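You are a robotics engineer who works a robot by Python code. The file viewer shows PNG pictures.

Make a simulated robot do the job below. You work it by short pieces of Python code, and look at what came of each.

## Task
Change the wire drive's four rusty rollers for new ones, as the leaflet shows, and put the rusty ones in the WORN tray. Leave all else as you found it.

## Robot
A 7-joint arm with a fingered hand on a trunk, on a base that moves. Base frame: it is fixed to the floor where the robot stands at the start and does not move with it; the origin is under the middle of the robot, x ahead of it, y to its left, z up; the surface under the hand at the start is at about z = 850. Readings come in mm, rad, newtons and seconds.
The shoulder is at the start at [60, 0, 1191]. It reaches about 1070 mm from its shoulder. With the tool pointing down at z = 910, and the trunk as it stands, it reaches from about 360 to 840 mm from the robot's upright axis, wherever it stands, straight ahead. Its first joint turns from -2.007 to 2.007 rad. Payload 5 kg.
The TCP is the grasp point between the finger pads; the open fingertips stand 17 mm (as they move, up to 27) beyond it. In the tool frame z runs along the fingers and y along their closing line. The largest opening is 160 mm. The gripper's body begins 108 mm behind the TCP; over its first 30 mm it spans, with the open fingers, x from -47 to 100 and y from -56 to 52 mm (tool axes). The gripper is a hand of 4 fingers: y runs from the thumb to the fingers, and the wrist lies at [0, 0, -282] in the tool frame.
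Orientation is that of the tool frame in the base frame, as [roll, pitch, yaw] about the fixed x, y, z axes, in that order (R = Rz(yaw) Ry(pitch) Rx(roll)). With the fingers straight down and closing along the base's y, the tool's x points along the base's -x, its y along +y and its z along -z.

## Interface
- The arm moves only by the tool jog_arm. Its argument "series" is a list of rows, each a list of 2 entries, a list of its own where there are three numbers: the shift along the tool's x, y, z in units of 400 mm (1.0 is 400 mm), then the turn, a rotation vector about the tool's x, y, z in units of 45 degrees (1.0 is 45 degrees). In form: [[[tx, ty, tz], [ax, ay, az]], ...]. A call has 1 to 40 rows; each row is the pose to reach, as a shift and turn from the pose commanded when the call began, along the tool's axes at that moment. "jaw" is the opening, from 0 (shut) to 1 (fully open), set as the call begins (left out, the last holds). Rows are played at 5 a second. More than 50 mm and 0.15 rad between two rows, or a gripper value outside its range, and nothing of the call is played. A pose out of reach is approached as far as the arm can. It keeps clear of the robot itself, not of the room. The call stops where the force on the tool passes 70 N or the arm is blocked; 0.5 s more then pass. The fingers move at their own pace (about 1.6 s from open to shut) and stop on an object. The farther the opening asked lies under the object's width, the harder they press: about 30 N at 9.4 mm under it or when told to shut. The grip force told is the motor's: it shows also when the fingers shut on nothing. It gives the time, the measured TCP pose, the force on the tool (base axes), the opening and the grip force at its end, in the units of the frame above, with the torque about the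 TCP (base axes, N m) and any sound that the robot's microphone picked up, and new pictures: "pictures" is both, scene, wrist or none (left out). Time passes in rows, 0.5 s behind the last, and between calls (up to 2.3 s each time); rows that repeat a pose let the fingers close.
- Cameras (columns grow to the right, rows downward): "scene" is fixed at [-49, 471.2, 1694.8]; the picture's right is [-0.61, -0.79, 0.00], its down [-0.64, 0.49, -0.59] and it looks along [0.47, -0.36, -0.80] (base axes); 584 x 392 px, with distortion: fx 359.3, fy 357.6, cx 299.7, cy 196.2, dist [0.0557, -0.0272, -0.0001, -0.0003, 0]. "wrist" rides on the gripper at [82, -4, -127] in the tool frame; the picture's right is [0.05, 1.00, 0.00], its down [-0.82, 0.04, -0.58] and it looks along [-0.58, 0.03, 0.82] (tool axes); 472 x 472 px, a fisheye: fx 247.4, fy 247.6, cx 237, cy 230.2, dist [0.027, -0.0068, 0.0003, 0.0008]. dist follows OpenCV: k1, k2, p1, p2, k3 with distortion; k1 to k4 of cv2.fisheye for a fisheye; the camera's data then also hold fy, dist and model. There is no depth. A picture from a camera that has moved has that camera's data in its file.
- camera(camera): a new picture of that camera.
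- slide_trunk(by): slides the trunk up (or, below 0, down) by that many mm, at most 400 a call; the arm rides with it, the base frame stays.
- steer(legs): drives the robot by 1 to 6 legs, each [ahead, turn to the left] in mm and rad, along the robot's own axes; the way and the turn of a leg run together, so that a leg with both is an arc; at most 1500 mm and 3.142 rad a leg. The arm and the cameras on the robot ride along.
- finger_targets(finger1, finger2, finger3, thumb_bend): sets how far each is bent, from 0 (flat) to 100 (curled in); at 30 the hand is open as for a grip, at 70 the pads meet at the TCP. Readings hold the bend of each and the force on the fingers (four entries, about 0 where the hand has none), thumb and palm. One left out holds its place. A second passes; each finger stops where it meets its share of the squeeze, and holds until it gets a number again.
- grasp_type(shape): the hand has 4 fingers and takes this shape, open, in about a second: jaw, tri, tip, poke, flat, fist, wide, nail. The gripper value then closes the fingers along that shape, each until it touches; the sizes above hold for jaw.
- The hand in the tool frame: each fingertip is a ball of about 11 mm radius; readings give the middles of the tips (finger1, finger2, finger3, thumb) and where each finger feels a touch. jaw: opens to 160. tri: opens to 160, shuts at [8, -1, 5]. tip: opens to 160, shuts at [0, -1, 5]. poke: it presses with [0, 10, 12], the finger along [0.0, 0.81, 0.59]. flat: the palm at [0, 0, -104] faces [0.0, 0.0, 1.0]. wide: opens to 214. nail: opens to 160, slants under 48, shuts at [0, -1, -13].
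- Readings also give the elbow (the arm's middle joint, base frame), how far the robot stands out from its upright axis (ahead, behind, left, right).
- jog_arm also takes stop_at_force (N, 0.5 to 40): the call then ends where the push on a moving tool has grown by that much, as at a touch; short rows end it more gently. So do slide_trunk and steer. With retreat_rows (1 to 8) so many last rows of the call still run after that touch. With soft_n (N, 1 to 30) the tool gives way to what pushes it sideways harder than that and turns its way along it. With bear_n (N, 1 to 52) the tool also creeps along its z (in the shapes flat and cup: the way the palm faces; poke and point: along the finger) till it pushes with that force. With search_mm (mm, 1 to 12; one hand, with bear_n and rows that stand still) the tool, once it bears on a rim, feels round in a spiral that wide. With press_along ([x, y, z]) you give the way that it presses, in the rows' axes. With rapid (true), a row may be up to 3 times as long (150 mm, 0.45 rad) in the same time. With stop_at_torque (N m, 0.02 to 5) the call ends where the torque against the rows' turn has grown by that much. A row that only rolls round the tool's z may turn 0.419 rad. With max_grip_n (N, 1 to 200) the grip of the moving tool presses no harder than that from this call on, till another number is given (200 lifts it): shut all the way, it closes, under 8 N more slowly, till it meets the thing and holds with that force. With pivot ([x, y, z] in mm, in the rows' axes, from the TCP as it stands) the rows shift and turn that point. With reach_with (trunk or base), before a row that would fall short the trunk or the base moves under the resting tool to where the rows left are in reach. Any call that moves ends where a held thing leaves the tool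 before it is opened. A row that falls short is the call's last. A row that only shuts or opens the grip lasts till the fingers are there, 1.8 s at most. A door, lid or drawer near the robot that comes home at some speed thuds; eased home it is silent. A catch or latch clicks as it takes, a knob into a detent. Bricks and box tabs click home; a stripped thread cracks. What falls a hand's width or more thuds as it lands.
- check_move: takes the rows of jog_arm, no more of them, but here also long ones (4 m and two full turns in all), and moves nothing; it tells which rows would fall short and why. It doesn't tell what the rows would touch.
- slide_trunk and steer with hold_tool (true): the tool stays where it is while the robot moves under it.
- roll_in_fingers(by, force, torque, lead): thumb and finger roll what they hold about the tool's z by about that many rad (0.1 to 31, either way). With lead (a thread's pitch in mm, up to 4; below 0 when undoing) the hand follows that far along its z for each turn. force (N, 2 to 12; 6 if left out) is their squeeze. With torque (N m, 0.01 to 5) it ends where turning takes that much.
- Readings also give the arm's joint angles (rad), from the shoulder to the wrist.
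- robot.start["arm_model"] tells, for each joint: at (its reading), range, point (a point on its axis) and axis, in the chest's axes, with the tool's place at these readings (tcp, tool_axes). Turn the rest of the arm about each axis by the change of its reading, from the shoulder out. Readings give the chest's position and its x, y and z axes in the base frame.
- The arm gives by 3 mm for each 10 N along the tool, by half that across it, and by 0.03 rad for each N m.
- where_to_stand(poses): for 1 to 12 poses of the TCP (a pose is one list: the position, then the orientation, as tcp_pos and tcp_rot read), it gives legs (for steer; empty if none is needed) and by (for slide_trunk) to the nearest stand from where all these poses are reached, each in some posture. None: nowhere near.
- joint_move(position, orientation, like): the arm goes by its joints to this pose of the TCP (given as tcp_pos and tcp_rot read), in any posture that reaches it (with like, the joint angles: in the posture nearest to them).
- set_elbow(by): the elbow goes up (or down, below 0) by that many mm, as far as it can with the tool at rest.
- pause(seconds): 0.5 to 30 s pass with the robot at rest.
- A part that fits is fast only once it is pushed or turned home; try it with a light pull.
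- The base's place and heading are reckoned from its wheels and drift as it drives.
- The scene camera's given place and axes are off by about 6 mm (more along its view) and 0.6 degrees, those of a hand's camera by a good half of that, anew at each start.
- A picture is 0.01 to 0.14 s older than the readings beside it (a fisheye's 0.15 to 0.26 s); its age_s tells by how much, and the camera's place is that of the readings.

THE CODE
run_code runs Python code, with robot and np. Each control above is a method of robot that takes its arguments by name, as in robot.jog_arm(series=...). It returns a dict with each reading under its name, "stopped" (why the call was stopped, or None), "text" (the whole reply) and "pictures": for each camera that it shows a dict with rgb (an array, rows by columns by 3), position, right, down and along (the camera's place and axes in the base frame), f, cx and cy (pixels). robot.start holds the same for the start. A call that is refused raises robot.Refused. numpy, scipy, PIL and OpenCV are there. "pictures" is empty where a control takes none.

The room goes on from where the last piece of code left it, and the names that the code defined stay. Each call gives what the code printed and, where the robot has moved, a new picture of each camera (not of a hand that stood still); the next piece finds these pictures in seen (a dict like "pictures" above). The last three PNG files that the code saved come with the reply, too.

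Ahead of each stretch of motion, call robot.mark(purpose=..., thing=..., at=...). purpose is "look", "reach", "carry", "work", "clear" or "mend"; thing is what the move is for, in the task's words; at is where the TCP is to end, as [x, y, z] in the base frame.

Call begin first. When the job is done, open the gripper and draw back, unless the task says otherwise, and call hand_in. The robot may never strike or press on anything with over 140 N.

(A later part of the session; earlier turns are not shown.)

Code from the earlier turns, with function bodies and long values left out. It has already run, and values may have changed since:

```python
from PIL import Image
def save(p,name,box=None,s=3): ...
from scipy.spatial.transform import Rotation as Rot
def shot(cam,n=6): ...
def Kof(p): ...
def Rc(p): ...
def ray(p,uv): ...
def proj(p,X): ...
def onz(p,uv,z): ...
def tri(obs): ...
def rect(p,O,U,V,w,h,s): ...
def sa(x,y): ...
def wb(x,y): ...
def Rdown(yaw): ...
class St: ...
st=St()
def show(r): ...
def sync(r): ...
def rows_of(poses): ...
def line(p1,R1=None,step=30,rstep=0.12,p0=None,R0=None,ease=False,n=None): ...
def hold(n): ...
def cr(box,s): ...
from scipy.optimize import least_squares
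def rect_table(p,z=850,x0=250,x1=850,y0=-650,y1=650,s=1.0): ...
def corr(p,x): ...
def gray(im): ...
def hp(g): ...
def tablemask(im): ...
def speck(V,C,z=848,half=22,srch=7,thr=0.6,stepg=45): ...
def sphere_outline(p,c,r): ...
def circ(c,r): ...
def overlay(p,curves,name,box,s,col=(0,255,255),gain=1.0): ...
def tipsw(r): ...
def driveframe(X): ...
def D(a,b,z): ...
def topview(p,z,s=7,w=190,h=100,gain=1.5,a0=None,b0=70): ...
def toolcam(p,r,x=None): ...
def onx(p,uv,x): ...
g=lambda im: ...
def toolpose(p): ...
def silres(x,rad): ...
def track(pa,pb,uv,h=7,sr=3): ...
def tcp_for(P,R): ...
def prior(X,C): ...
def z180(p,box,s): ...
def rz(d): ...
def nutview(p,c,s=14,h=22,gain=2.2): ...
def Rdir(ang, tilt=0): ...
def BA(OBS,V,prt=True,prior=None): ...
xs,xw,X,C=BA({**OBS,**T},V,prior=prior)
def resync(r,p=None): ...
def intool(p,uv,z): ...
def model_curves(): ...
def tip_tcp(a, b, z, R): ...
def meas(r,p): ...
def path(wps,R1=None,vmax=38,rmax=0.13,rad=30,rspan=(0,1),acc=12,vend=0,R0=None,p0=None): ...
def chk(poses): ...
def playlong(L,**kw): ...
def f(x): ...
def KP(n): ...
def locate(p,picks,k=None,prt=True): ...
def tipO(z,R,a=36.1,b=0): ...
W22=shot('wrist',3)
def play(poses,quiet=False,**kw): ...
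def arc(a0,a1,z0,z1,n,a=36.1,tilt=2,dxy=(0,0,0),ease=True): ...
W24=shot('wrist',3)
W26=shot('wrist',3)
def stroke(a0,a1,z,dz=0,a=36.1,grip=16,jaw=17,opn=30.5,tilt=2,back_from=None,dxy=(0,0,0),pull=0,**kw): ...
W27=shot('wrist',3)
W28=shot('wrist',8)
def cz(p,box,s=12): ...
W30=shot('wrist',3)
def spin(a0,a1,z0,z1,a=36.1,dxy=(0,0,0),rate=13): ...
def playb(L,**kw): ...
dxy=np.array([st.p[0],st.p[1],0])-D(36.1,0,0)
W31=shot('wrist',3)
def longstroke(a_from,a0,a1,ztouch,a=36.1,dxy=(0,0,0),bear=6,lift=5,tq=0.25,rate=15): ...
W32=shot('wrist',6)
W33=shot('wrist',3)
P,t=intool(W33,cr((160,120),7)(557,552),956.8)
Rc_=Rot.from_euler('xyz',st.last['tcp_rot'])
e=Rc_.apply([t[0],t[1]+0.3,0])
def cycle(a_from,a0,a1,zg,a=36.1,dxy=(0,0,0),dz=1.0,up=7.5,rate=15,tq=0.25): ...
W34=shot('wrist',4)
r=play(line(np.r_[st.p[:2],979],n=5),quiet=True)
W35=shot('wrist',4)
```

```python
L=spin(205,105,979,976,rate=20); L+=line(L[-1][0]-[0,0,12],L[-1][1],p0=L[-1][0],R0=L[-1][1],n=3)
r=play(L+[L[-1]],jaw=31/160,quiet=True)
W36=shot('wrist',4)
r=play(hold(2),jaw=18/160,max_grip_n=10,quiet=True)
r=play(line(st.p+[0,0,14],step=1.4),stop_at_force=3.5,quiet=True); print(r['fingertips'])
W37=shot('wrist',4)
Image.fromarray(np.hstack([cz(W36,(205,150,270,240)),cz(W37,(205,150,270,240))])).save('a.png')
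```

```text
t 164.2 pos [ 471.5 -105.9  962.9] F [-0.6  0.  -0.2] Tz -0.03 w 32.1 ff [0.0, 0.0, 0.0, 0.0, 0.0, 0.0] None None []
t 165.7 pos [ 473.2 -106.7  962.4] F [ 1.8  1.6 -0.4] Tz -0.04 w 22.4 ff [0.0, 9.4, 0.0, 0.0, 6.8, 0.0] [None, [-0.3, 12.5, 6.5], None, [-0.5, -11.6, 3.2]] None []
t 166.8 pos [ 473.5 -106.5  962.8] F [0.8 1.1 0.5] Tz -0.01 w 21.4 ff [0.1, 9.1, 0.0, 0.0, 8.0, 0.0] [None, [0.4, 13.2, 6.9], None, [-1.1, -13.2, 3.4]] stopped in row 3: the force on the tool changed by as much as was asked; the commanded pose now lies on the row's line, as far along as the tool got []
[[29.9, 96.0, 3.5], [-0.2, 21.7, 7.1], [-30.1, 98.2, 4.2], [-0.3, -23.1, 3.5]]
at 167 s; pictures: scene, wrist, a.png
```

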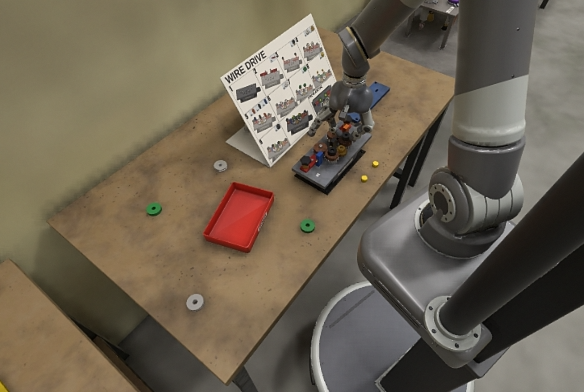

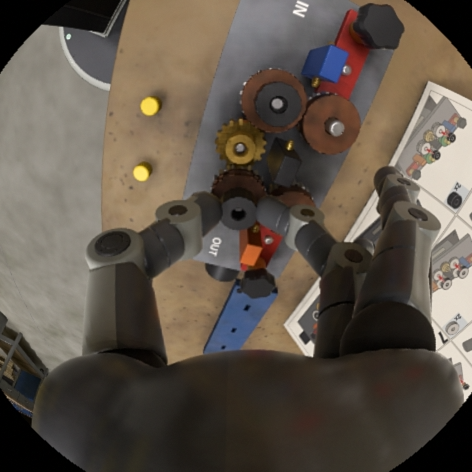

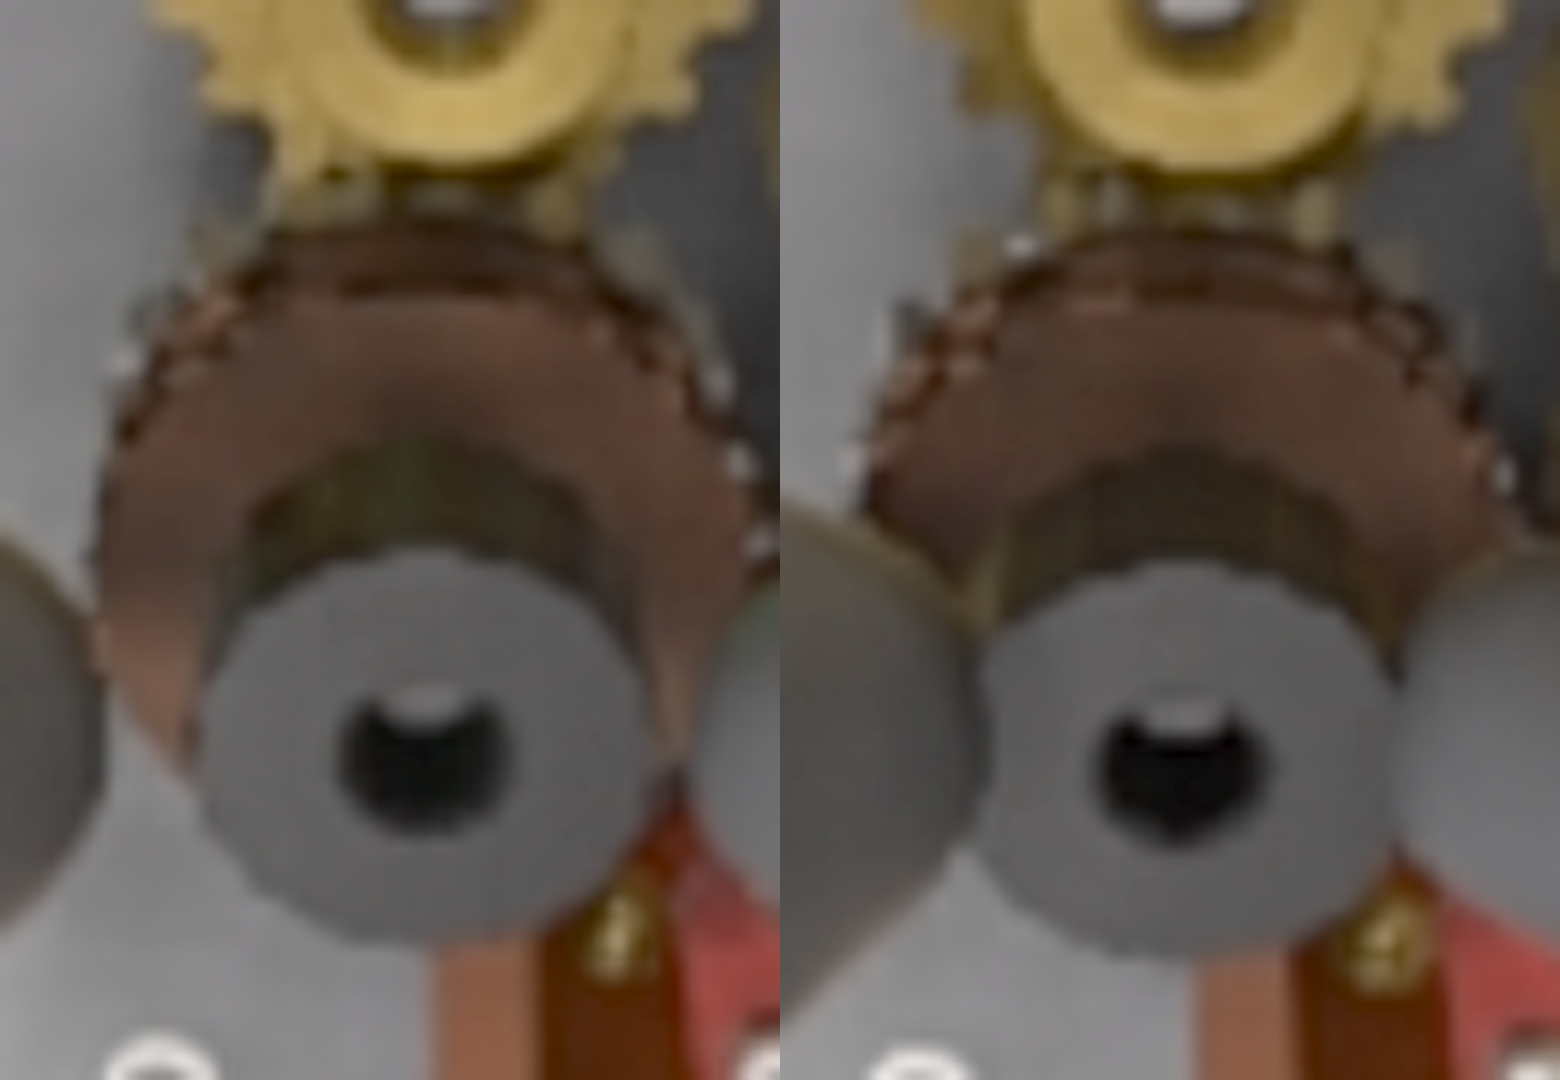

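```python
save(g(W37['rgb']),'a.png',(190,70,370,280),7)
def zon(pc,uv,a,b=0):
    d=ray(pc,np.array(uv)); c=D(a,b,0)-pc['position']; t=(c[:2]@d[:2])/(d[:2]@d[:2]); return (pc['position']+t*d)[2]
```

```text
at 167 s; pictures: a.png
```

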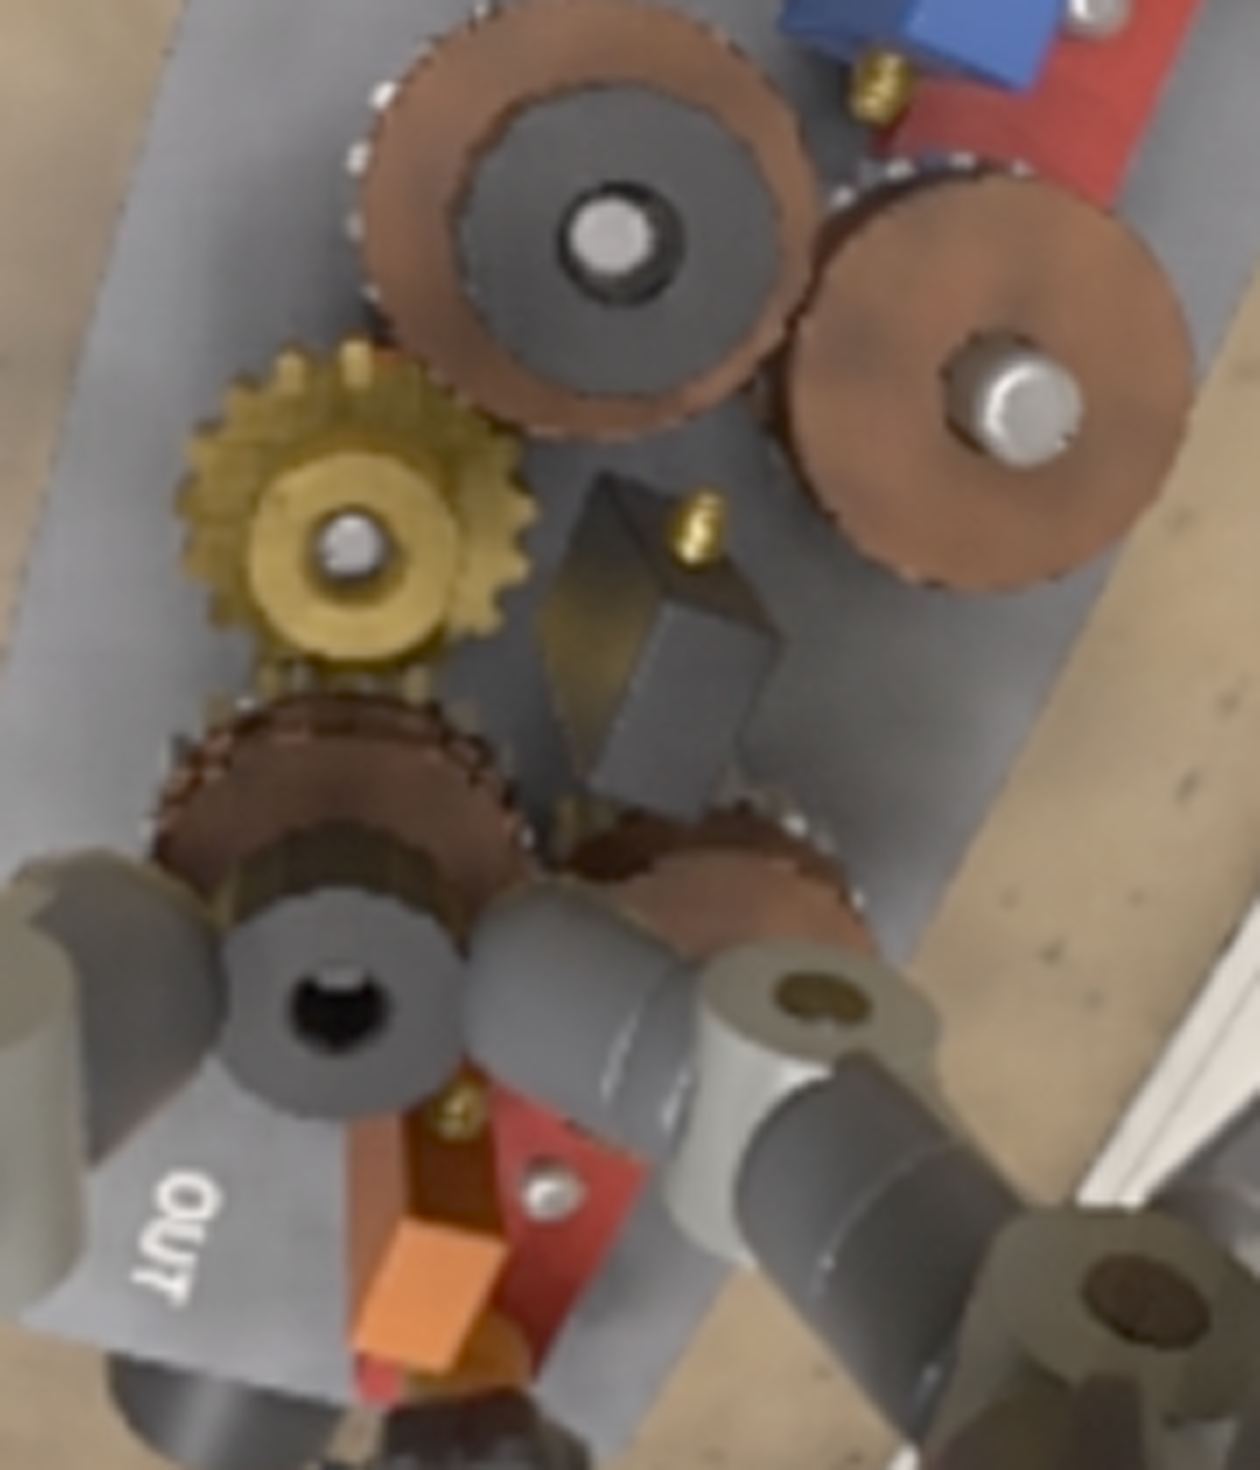

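```python
k=cr((190,70),7)
T,R,pc=locate(W37,{'nutI':(622,243),'hub':(353,557),'pinI':(1030,412),'OUT':(178,1238),(80,14.5,954):(357,1353),(60,26.3,954):(507,1243)},k)
print('nut top z',zon(pc,k(339,1003),36.1), st.p)
```

```text
res [[-0.7, 0.2], [0.3, 0.6], [1.1, 0.0], [0.0, 0.1], [-1.3, -0.6], [0.7, -0.4]] 
tool [ 472.72 -107.11  962.91] drive uv [34.25 -0.82] pic [ 472.25 -105.03  962.54] true-cmd [-1.28  1.57 -1.23] rpy [  0.15  -0.01 -59.69]
nut top z 956.4759528968052 [ 474.   -108.68  964.14]
at 167 s; pictures: none, as the robot has not moved
```

```python
st.p=st.p+np.array([-0.6,0.9,-0.6])
r=play(hold(1)+line(np.r_[D(36.1,0,0)[:2],978],Rdir(105,0),n=3),jaw=27/160,quiet=True)
def cycle(a_from,a0,a1,zg,a=36.1,dxy=(0,0,0),dz=1.0,up=8.5,rate=15,tq=0.25,jaw=None):
    L=spin(a_from,a0,st.p[2],zg+up,a=a,dxy=dxy,rate=20)
    L+=[(L[-1][0]-[0,0,up*f],L[-1][1]) for f in(0.5,0.8,1.0,1.0)]
    play(L,quiet=True,**({} if jaw is None else dict(jaw=jaw/160,max_grip_n=12)))
    S=spin(a0,a1,zg,zg+dz,a=a,dxy=dxy,rate=rate)
    return play(S+[S[-1]],stop_at_torque=tq,quiet=True)
r=cycle(105,-110,205,969.3,jaw=16)
r=play(line(np.r_[st.p[:2],979.5],n=3),quiet=True)
if not r['stopped']:
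    r=cycle(205,-110,205,970.3)
W38=shot('wrist',4)
Image.fromarray(np.hstack([cz(W34,(205,150,270,230)),cz(W38,(205,150,270,230))])).save('a.png')
```

```text
t 168.5 pos [ 472.4 -107.2  979.4] F [ 0.  -0.1 -0.9] Tz -0.01 w 27.8 ff [0.1, 0.1, 0.1, 0.0, 0.0, 0.1] None None []
t 172.1 pos [ 473.8 -107.7  973.1] F [0.  0.2 5.9] Tz 0.02 w 15.5 ff [0.0, 3.4, 0.0, 0.0, 2.1, 0.1] [None, [0.3, 12.1, 11.2], None, [-0.4, -13.0, 11.9]] None []
t 177.4 pos [ 472.6 -106.3  972.8] F [-1.2  1.6  6.4] Tz -0.04 w 17.9 ff [0.0, 5.6, 0.1, 0.0, 3.6, 0.1] [None, [0.7, 11.6, 11.0], None, [-1.1, -13.8, 11.5]] None []
t 178.6 pos [ 474.2 -106.1  977.2] F [0.3 0.3 0.2] Tz 0.0 w 14.9 ff [0.1, 0.0, 0.0, 0.1, 0.1, 0.1] None stopped in row 3: the held thing left the tool; the commanded pose is now the measured one []
at 179 s; pictures: scene, wrist, a.png
```

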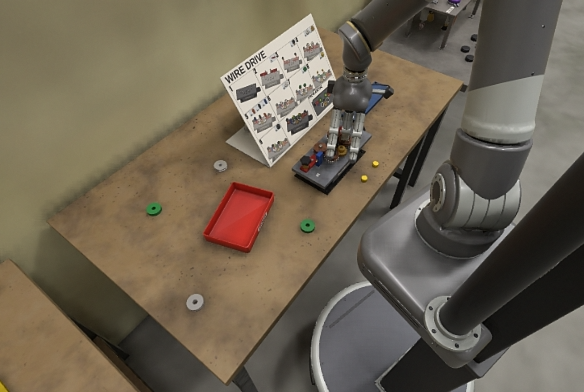

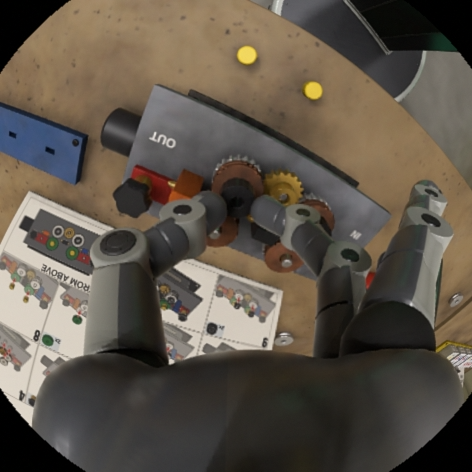

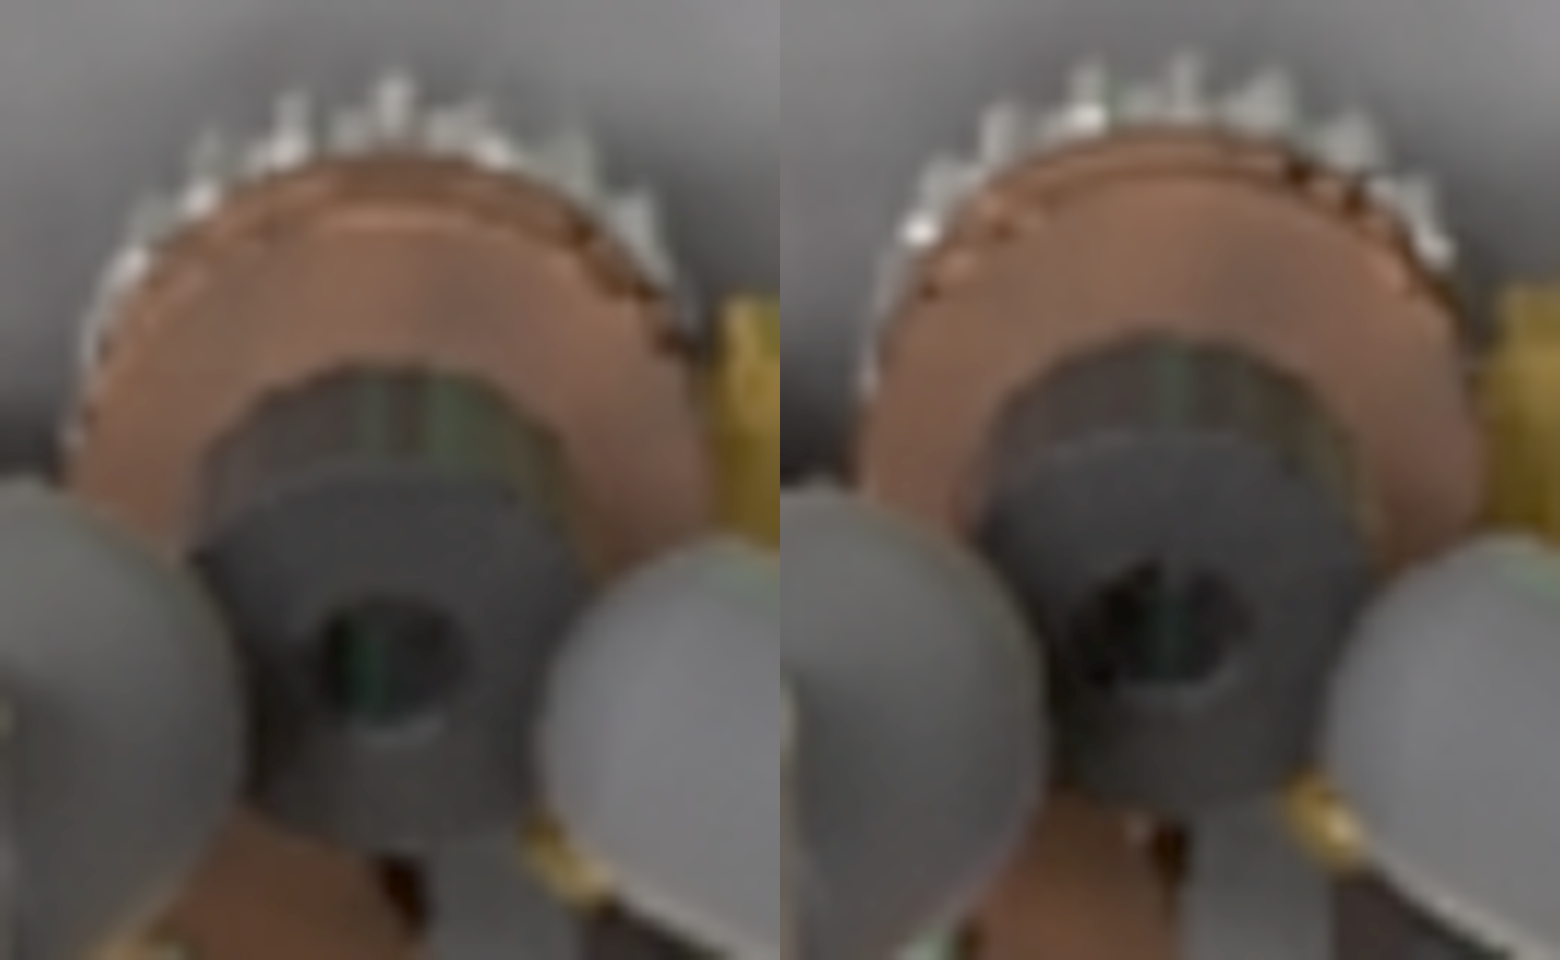

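```python
from scipy.ndimage import map_coordinates, gaussian_filter
def edge_pts(p,c,rad,angs,chan,sign,w=2.0):
    """subpixel edge points near the projected circle; chan: 2D image; sign: +1 if chan rises outward"""
    out=[]
    for a in angs:
        e=np.array([np.cos(a),np.sin(a),0]); q=proj(p,c+rad*e); tn=proj(p,c+rad*np.array([np.cos(a+.01),np.sin(a+.01),0]))-q
        n=np.array([tn[1],-tn[0]]); n/=np.linalg.norm(n); n*=np.sign(n@(proj(p,c+(rad+.5)*e)-q))
        s=np.arange(-w,w+.01,.125); pr=map_coordinates(chan,[q[1]+s*n[1],q[0]+s*n[0]],order=3,prefilter=False); gr=np.gradient(pr)*sign
        i=gr.argmax()
        if 0<i<len(s)-1: out.append(q+s[i]*n)
    return np.array(out)
def redness(p): im=p['rgb'].astype(float); return gaussian_filter(im[...,0]-im[...,2],0.5)
def nut_rise(p,a=36.1,z0=942.5,rolz=929.0,dbg=None,chanf=redness):
    pc=corr(p,xw); ch=chanf(p); c=D(a,0,0); d=pc['position']-c; a0=np.arctan2(d[1],d[0]); dxy=np.zeros(3)
    for w in(4,2,1.5):
        A=a0+np.radians(np.linspace(-62,62,50)); e=edge_pts(pc,c+dxy+[0,0,rolz],20,A,ch,-1,w)
        Q=onz(pc,e,rolz)[:,:2]; s=least_squares(lambda x:np.linalg.norm(Q-c[:2]-x,axis=1)-20,dxy[:2],loss='soft_l1',f_scale=.3); dxy[:2]=s.x
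    z=z0
    for w in(3,2,1.5):
        e2=edge_pts(pc,c+dxy+[0,0,z],12.7,a0+np.radians(np.linspace(-50,50,50)),ch,1,w)
        s=least_squares(lambda x:np.linalg.norm(onz(pc,e2,x[0])[:,:2]-(c+dxy)[:2],axis=1)-12.7,[z],loss='soft_l1',f_scale=.3); z=s.x[0]
    return z,dxy
for n,p,deg in[('W22',W22,0),('W24',W24,55),('W26',W26,113),('W27',W27,349),('W28',W28,349),('W30',W30,349),('W31',W31,489),('W32',W32,804),('W33',W33,804),('W34',W34,1119),('W35',W35,1119),('W37',W37,1119),('W38',W38,1434)]:
    z,d=nut_rise(p); print(n,deg,round(z,2),d[:2])
```

```text
W22 0 944.88 [-0.02 -3.27]
W24 55 939.69 [-1.2  -1.42]
W26 113 940.78 [-0.9  -1.04]
W27 349 941.69 [-1.56 -0.14]
W28 349 946.81 [-1.38 -2.3 ]
W30 349 947.06 [-2.1  -2.65]
W31 489 942.13 [1.39 0.62]
W32 804 943.42 [ 1.44 -0.26]
W33 804 943.34 [0.03 1.05]
W34 1119 944.5 [-0.18 -0.13]
W35 1119 944.52 [1.1  2.41]
W37 1119 939.44 [-1.48 -0.66]
W38 1434 945.03 [1.19 1.06]
at 179 s; pictures: none, as the robot has not moved
```

```python
def resync_pic(p,uv,z,a,b=0):
    """after a stop that made command = measured pose: place the command from where the part shows in the picture"""
    P,t=intool(p,uv,z); Rc_=Rot.from_euler('xyz',st.last['tcp_rot']); e=Rc_.apply([t[0],t[1]+0.3,0]); print('part in tool',t)
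    st.R=Rc_; st.p=np.r_[D(a,b,0)[:2]-e[:2],st.last['tcp_pos'][2]]
resync_pic(W38,cr((205,150),12)(1165-780,628),958.9,36.1)
L=spin(205,110,st.p[2],978,rate=20); L+=line(L[-1][0]-[0,0,13.5],L[-1][1],p0=L[-1][0],R0=L[-1][1],n=3)
r=play(L+[L[-1]],jaw=32/160,quiet=True)
W39=shot('wrist',4)
r=play(hold(2),jaw=17/160,max_grip_n=10,quiet=True)
r=play(line(st.p+[0,0,16],step=1.4),stop_at_force=3.5,quiet=True); print(r['fingertips'])
W40=shot('wrist',4)
Image.fromarray(np.hstack([cz(W39,(205,150,270,240)),cz(W40,(205,150,270,240))])).save('a.png')
```

```text
part in tool [-0.43 -0.99 18.3 ]
t 180.9 pos [ 473.1 -107.6  964.9] F [0.  0.6 0.3] Tz -0.02 w 30.4 ff [0.0, 0.0, 0.0, 0.0, 0.0, 0.0] None None []
t 182.2 pos [ 472.8 -107.7  964.8] F [ 0.2 -0.2  0. ] Tz -0.05 w 21.8 ff [0.0, 8.3, 0.1, 0.0, 8.1, 0.1] [None, [1.0, 12.9, 6.0], None, [-1.4, -12.7, 3.6]] None []
t 183.4 pos [ 472.9 -107.7  965.1] F [ 0.2  0.8 -0.1] Tz -0.03 w 21.4 ff [0.1, 7.8, 0.0, 0.1, 8.0, 0.1] [None, [0.3, 13.3, 6.1], None, [-1.0, -12.8, 3.4]] stopped in row 3: the force on the tool changed by as much as was asked; the commanded pose now lies on the row's line, as far along as the tool got []
[[29.6, 97.9, 3.0], [-0.5, 21.5, 6.1], [-30.1, 96.6, 4.1], [0.3, -23.3, 3.7]]
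at 183 s; pictures: scene, wrist, a.png
```

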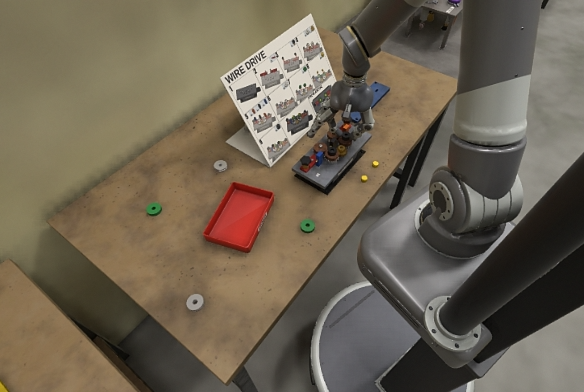

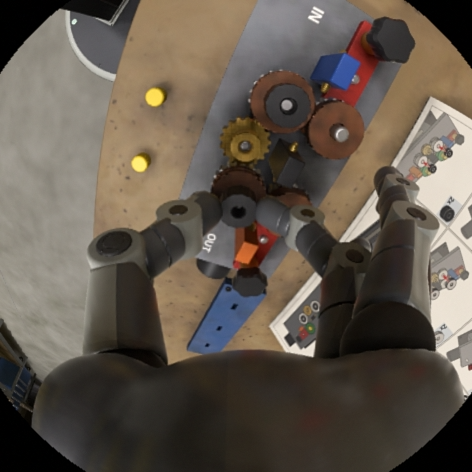

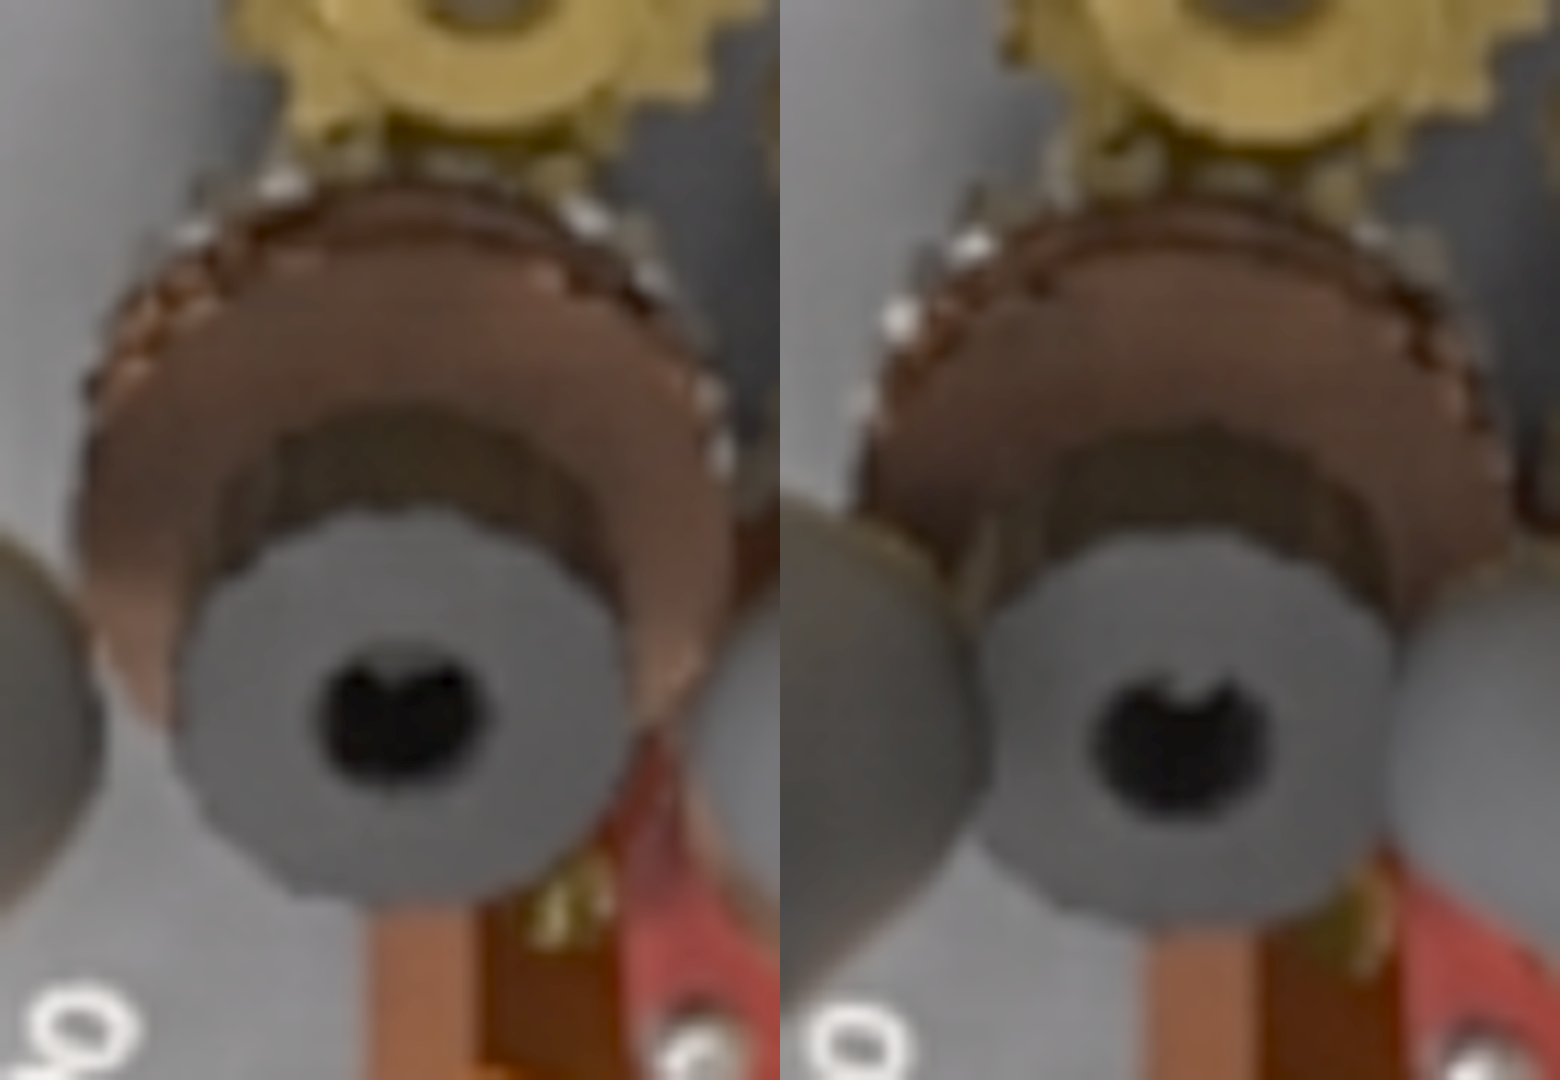

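```python
def lift_off(z,a=36.1):
    xy=st.p[:2].copy(); R=st.R
    r=play(line(np.r_[xy,z],n=3),quiet=True,jaw=19.5/160)
    return r
r=play(hold(1)+line(np.r_[D(36.1,0,0)[:2],980],Rdir(110,0),n=3),jaw=27/160,quiet=True)
r=cycle(110,-110,205,970.8,jaw=16)
W41=shot('wrist',4)
r=lift_off(980.5)
r=cycle(205,-110,120,971.8,jaw=16)
W42=shot('wrist',4)
Image.fromarray(np.hstack([cz(W41,(205,150,270,230)),cz(W42,(205,150,270,230))])).save('a.png'); print(nut_rise(W41,z0=945.5))
```

```text
t 185.1 pos [ 475.2 -106.9  978.9] F [-0.5 -0.6  0.5] Tz -0.02 w 25.8 ff [0.0, 0.0, 0.0, 0.1, 0.1, 0.1] None None []
t 188.6 pos [ 474.9 -107.4  972.5] F [-2.1 -1.1  6.2] Tz 0.0 w 16.3 ff [0.1, 4.5, 0.1, 0.0, 1.4, 0.0] [None, [-0.6, 13.0, 12.2], None, [1.9, -12.4, 12.1]] None []
t 193.9 pos [ 473.6 -106.5  973.6] F [-0.2  0.   3.7] Tz -0.01 w 15.4 ff [0.1, 2.6, 0.1, 0.0, 2.7, 0.0] [None, [-0.2, 11.5, 11.6], None, [0.1, -13.1, 11.9]] None []
t 194.9 pos [ 473.8 -107.1  981.9] F [ 0.2 -0.3 -0.3] Tz 0.0 w 18.6 ff [0.0, 0.1, 0.0, 0.1, 0.0, 0.0] None None []
t 199.4 pos [ 474.8 -107.   974.2] F [-0.9  0.4  5.1] Tz -0.01 w 16.3 ff [0.1, 3.0, 0.1, 0.0, 1.7, 0.0] [None, [0.1, 12.5, 13.5], None, [1.0, -13.4, 12.6]] None []
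t 203.7 pos [ 474.8 -107.   974. ] F [ 0.3 -0.1  2.6] Tz 0.0 w 17.4 ff [0.1, 1.7, 0.1, 0.0, 1.4, 0.0] [None, [-1.0, 11.7, 12.8], None, [1.1, -12.9, 12.3]] None []
(np.float64(946.8009434266381), array([-0.54,  0.74,  0.  ]))
at 204 s; pictures: scene, wrist, a.png
```

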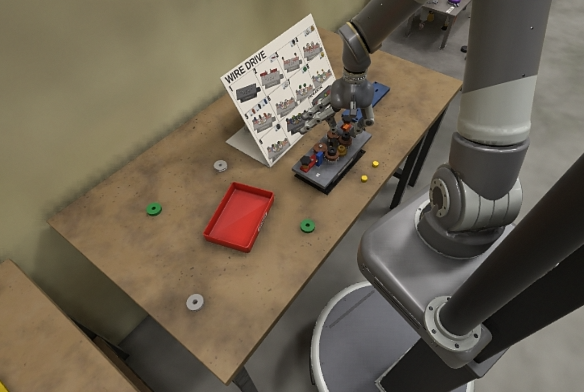

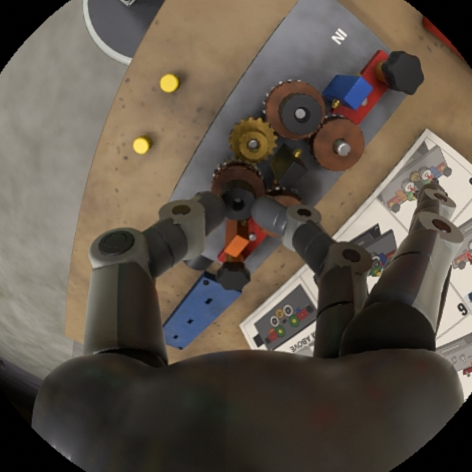

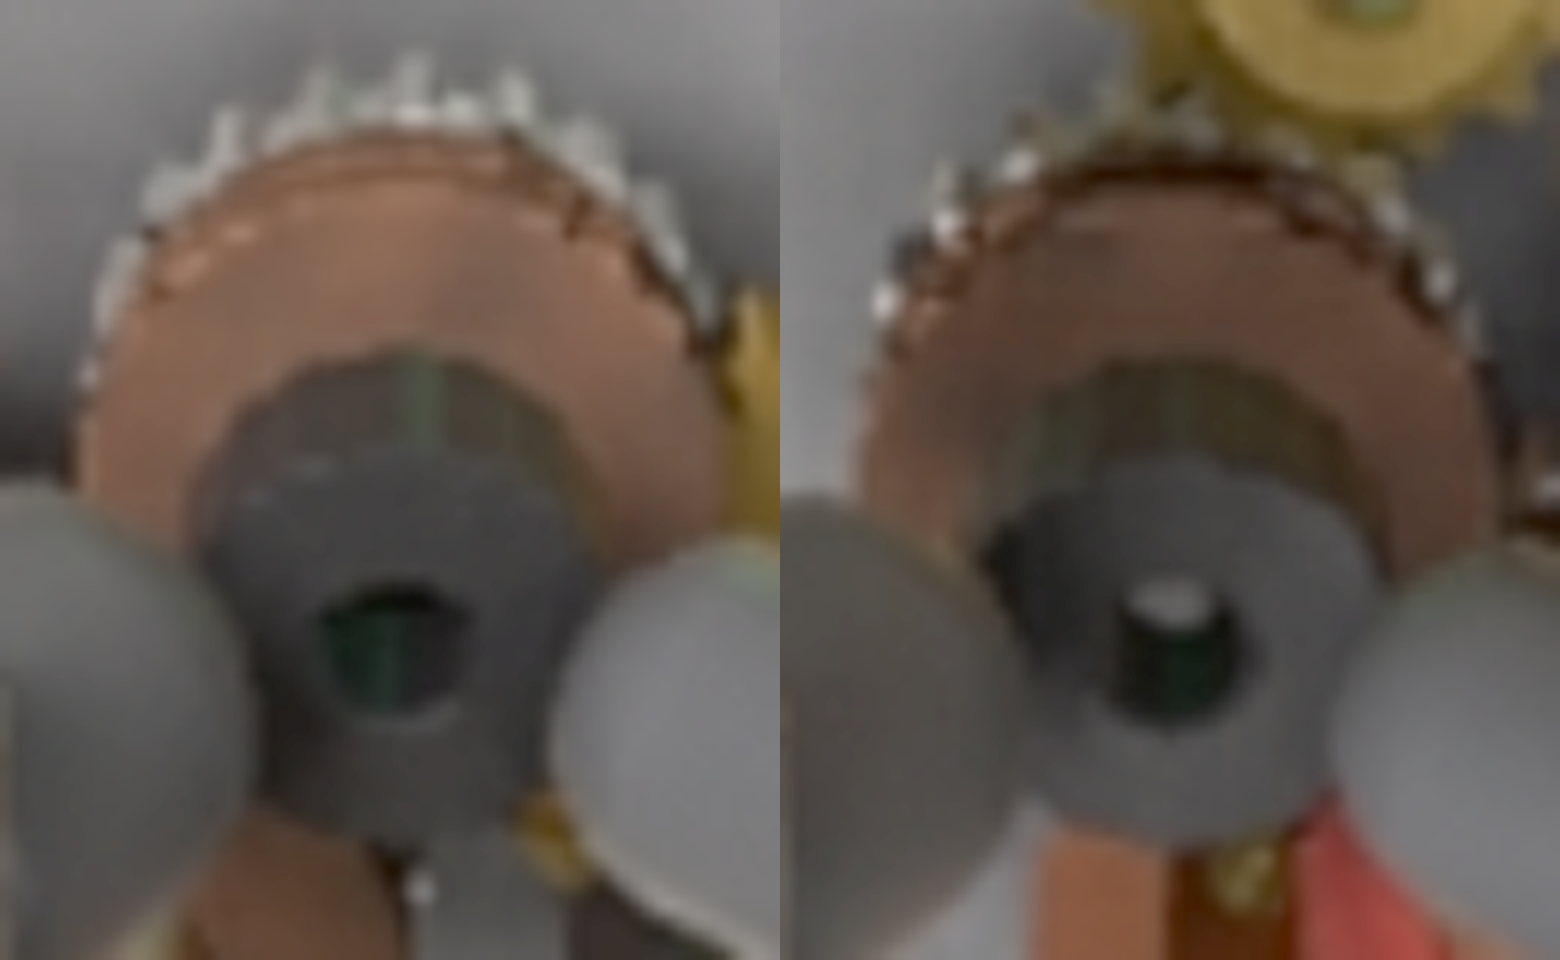

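```python
r=play(hold(1)+line(np.r_[st.p[:2],964.5],Rdir(116,0),n=3),jaw=30/160,quiet=True)
r=play(hold(2),jaw=17/160,max_grip_n=10,quiet=True)
r=play(line(st.p+[0,0,16],step=1.4),stop_at_force=4,quiet=True); print(r['fingertips'])
W43=shot('wrist',4)
Image.fromarray(np.hstack([cz(W40,(205,150,270,240)),cz(W43,(205,150,270,240))])).save('a.png')
```

```text
t 205.1 pos [ 474.3 -107.1  965.5] F [ 0.   0.  -0.2] Tz -0.01 w 31.3 ff [0.1, 0.1, 0.0, 0.0, 0.1, 0.0] None None []
t 206.6 pos [ 474.5 -107.1  965.5] F [-0.1  0.2 -0.6] Tz -0.01 w 22.5 ff [0.0, 7.6, 0.1, 0.0, 7.6, 0.0] [None, [-0.5, 11.7, 5.6], None, [0.7, -13.4, 3.9]] None []
t 209.2 pos [ 474.9 -106.6  980.8] F [-0.9  0.5  0.2] Tz 0.0 w 22.5 ff [0.1, 7.6, 0.0, 0.0, 7.7, 0.0] [None, [-0.7, 12.4, 6.1], None, [1.3, -13.0, 4.3]] None []
[[29.8, 95.0, 5.0], [-0.1, 20.2, 6.7], [-29.7, 95.0, 4.1], [0.2, -24.4, 3.5]]
at 209 s; pictures: scene, wrist, a.png
```

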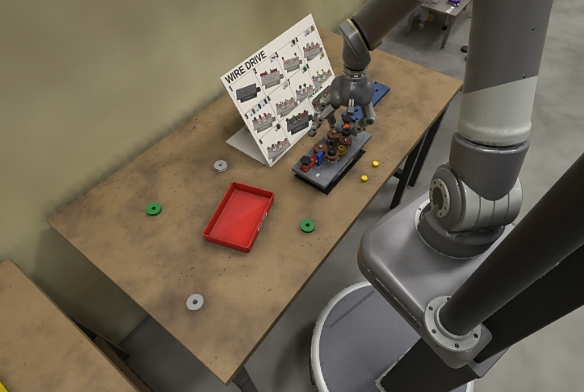

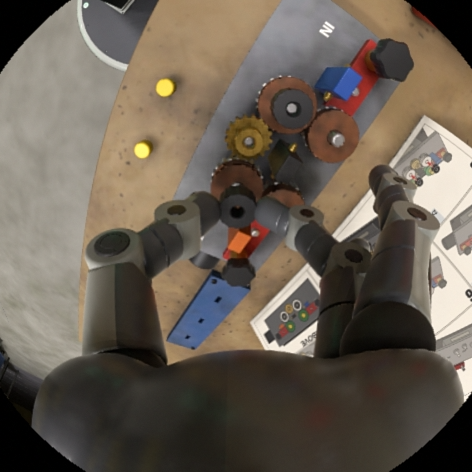

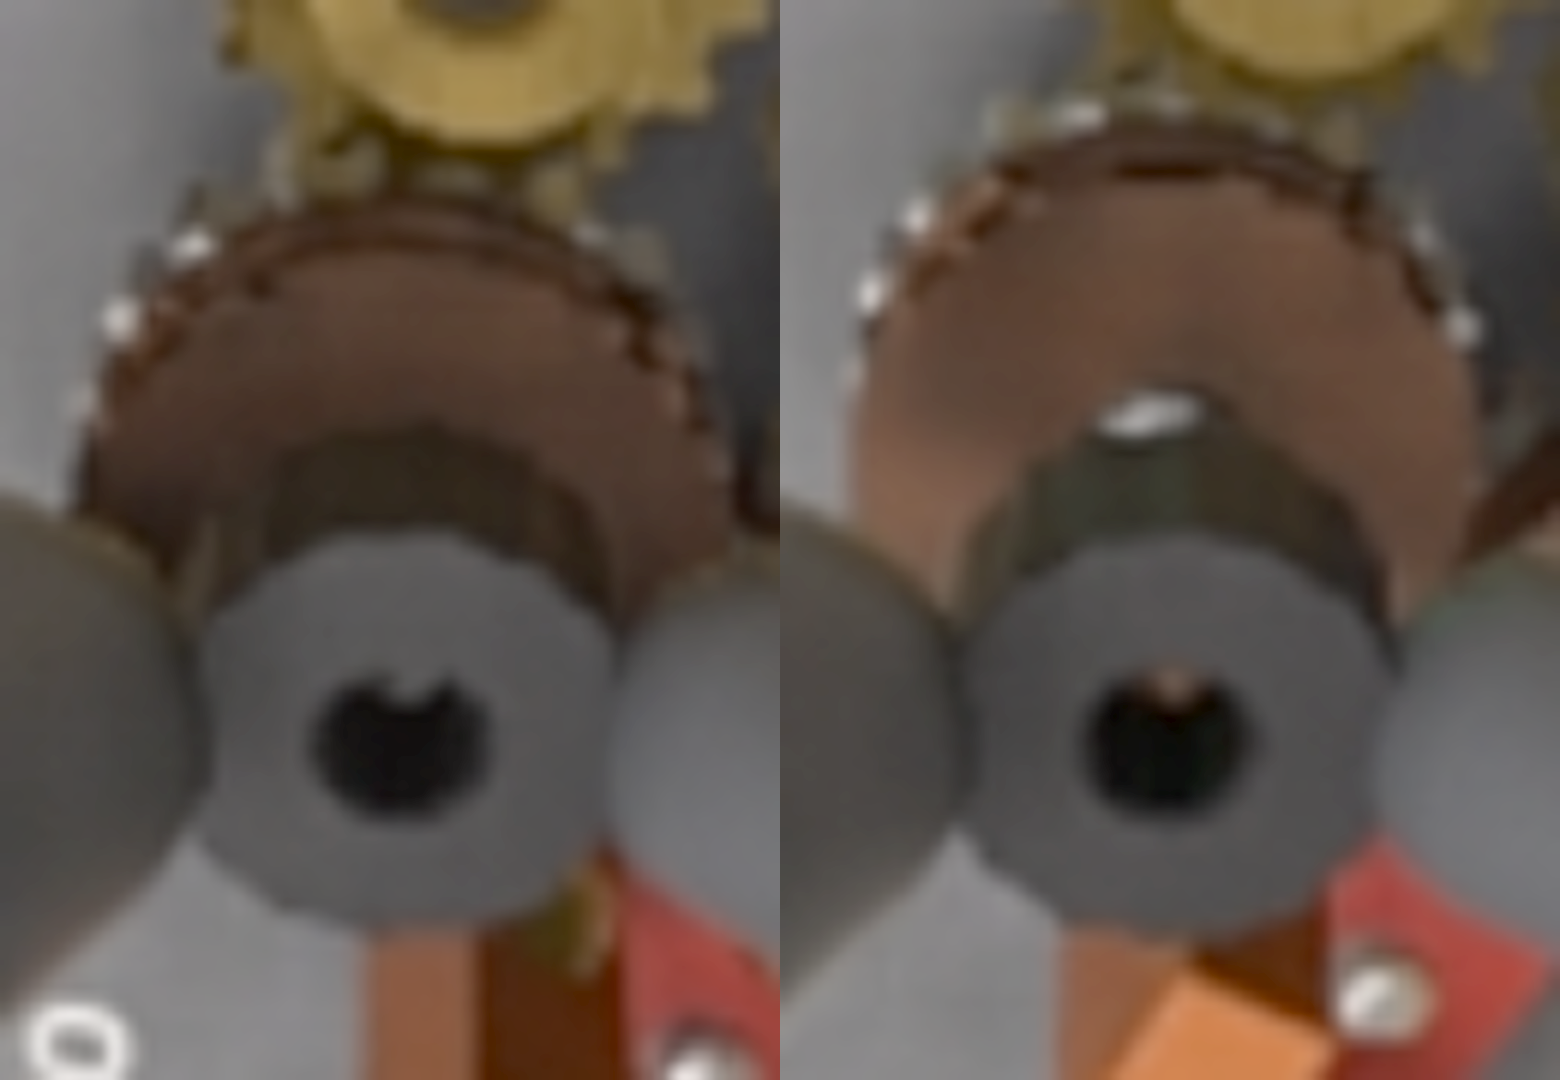

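```python
Rn=Rdir(75,0); pt=tip_tcp(205,-95,877,Rn)
robot.mark(purpose='carry',thing='black nut (OUT) to the table',at=[float(pt[0]),float(pt[1]),868])
L=path([st.p+[0,0,14],[pt[0],pt[1],995],pt],Rn,rad=50,rspan=(0.05,0.6),vmax=34,acc=9)
r=play(L,quiet=True)
r=play(line(pt-[0,0,14],step=1.2),stop_at_force=2.5,quiet=True); print(r['fingertips'])
W44=shot('wrist',3); save(g(W44['rgb']),'a.png',(160,140,320,270),7)
```

```text
t 212.3 pos [ 426.3 -295.2  877.7] F [-0.3  0.5  0.3] Tz 0.0 w 22.5 ff [0.0, 7.6, 0.1, 0.1, 7.6, 0.1] [None, [-0.8, 11.5, 5.8], None, [0.6, -13.4, 4.1]] None []
t 214.9 pos [ 426.4 -295.2  868.7] F [0.5 0.  0.5] Tz -0.01 w 22.6 ff [0.0, 7.9, 0.1, 0.0, 8.9, 0.0] [None, [-1.1, 11.7, 6.5], None, [0.8, -14.6, 4.9]] stopped in row 10: the force on the tool changed by as much as was asked; the commanded pose now lies on the row's line, as far along as the tool got []
[[29.8, 95.0, 5.0], [-0.1, 20.2, 6.7], [-29.7, 95.0, 4.1], [-0.1, -23.2, 2.5]]
at 215 s; pictures: scene, wrist, a.png
```

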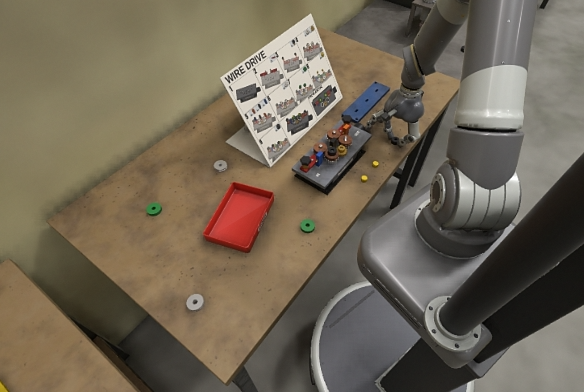

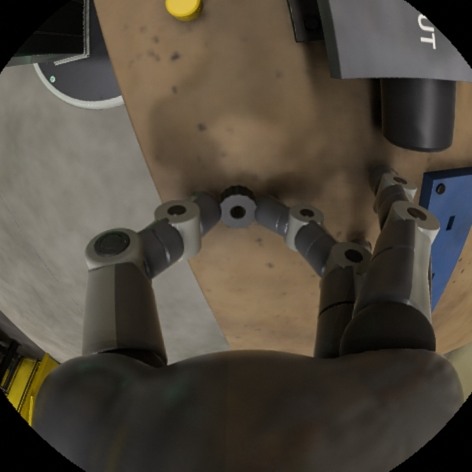

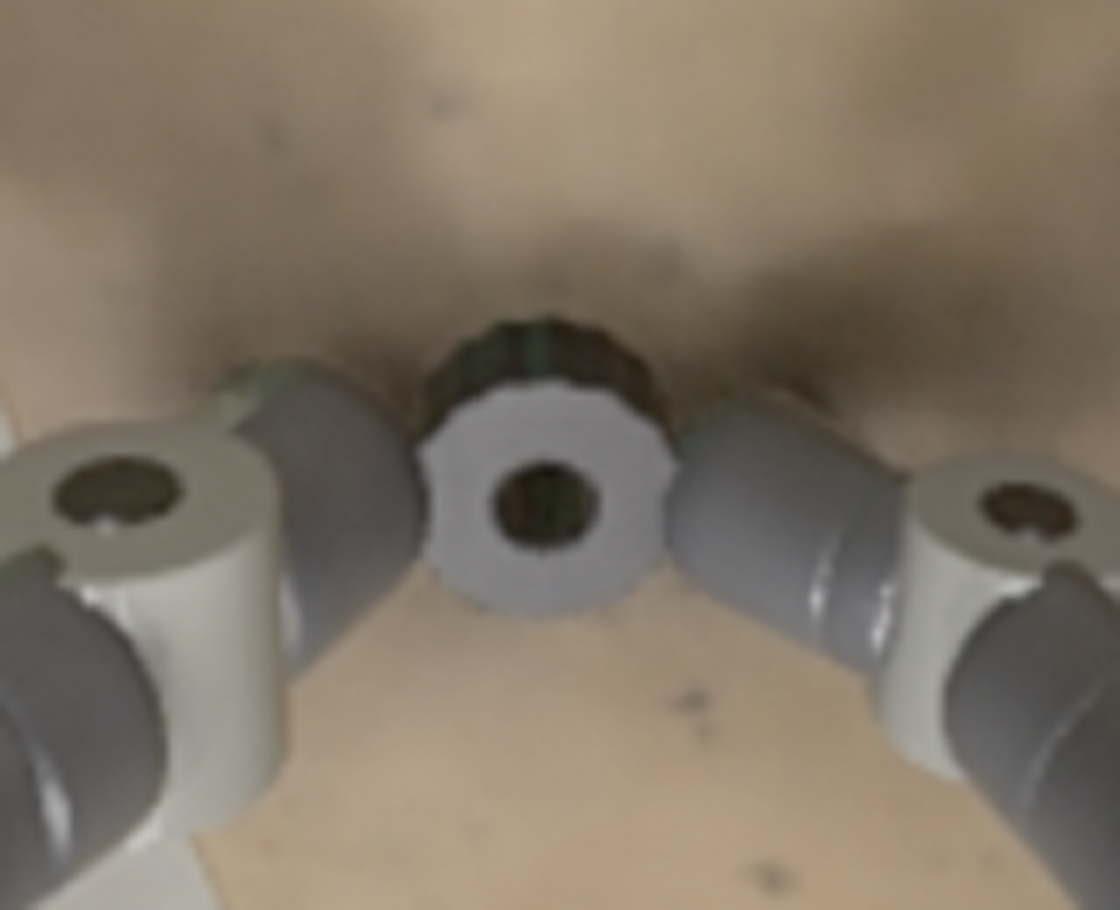

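```python
robot.mark(purpose='clear',thing='black nut (OUT)',at=[426,-295,900])
r=play(hold(1)+line(st.p+[0,0,2],n=1),jaw=32/160,quiet=True)
Wn=shot('wrist',3); NUT={'OUT':onz(corr(Wn,xw),np.array(cr((160,140),7)(546,503)),864.3)}; NUTCMD={'OUT':(st.p.copy(),st.R)}; print(NUT)
Rg=Rdir(61,2); pb=tip_tcp(-36.1,0,977,Rg)
robot.mark(purpose='reach',thing='black nut on the IN drive roller',at=list(map(float,tip_tcp(-36.1,0,960,Rg))))
L=path([[st.p[0],st.p[1],995],[pb[0],pb[1],995],pb],Rg,rad=50,rspan=(0.3,0.9),vmax=36,acc=9)
r=play(L+[L[-1]]*3,quiet=True)
W45=shot('wrist',4); save(g(W45['rgb']),'a.png',(140,90,350,300),7); save(g(Wn['rgb']),'b.png',(160,140,320,270),4)
```

```text
t 216.4 pos [ 428.8 -295.6  869.8] F [ 0.2 -0.9 -0.5] Tz -0.03 w 32.5 ff [0.0, 0.1, 0.0, 0.0, 0.0, 0.1] None None []
{'OUT': array([ 427.27, -296.46,  864.3 ])}
t 219.9 pos [455.5 -36.9 977.3] F [0.  0.2 0.2] Tz 0.0 w 31.5 ff [0.0, 0.1, 0.0, 0.1, 0.0, 0.1] None None []
at 220 s; pictures: scene, wrist, a.png, b.png
```

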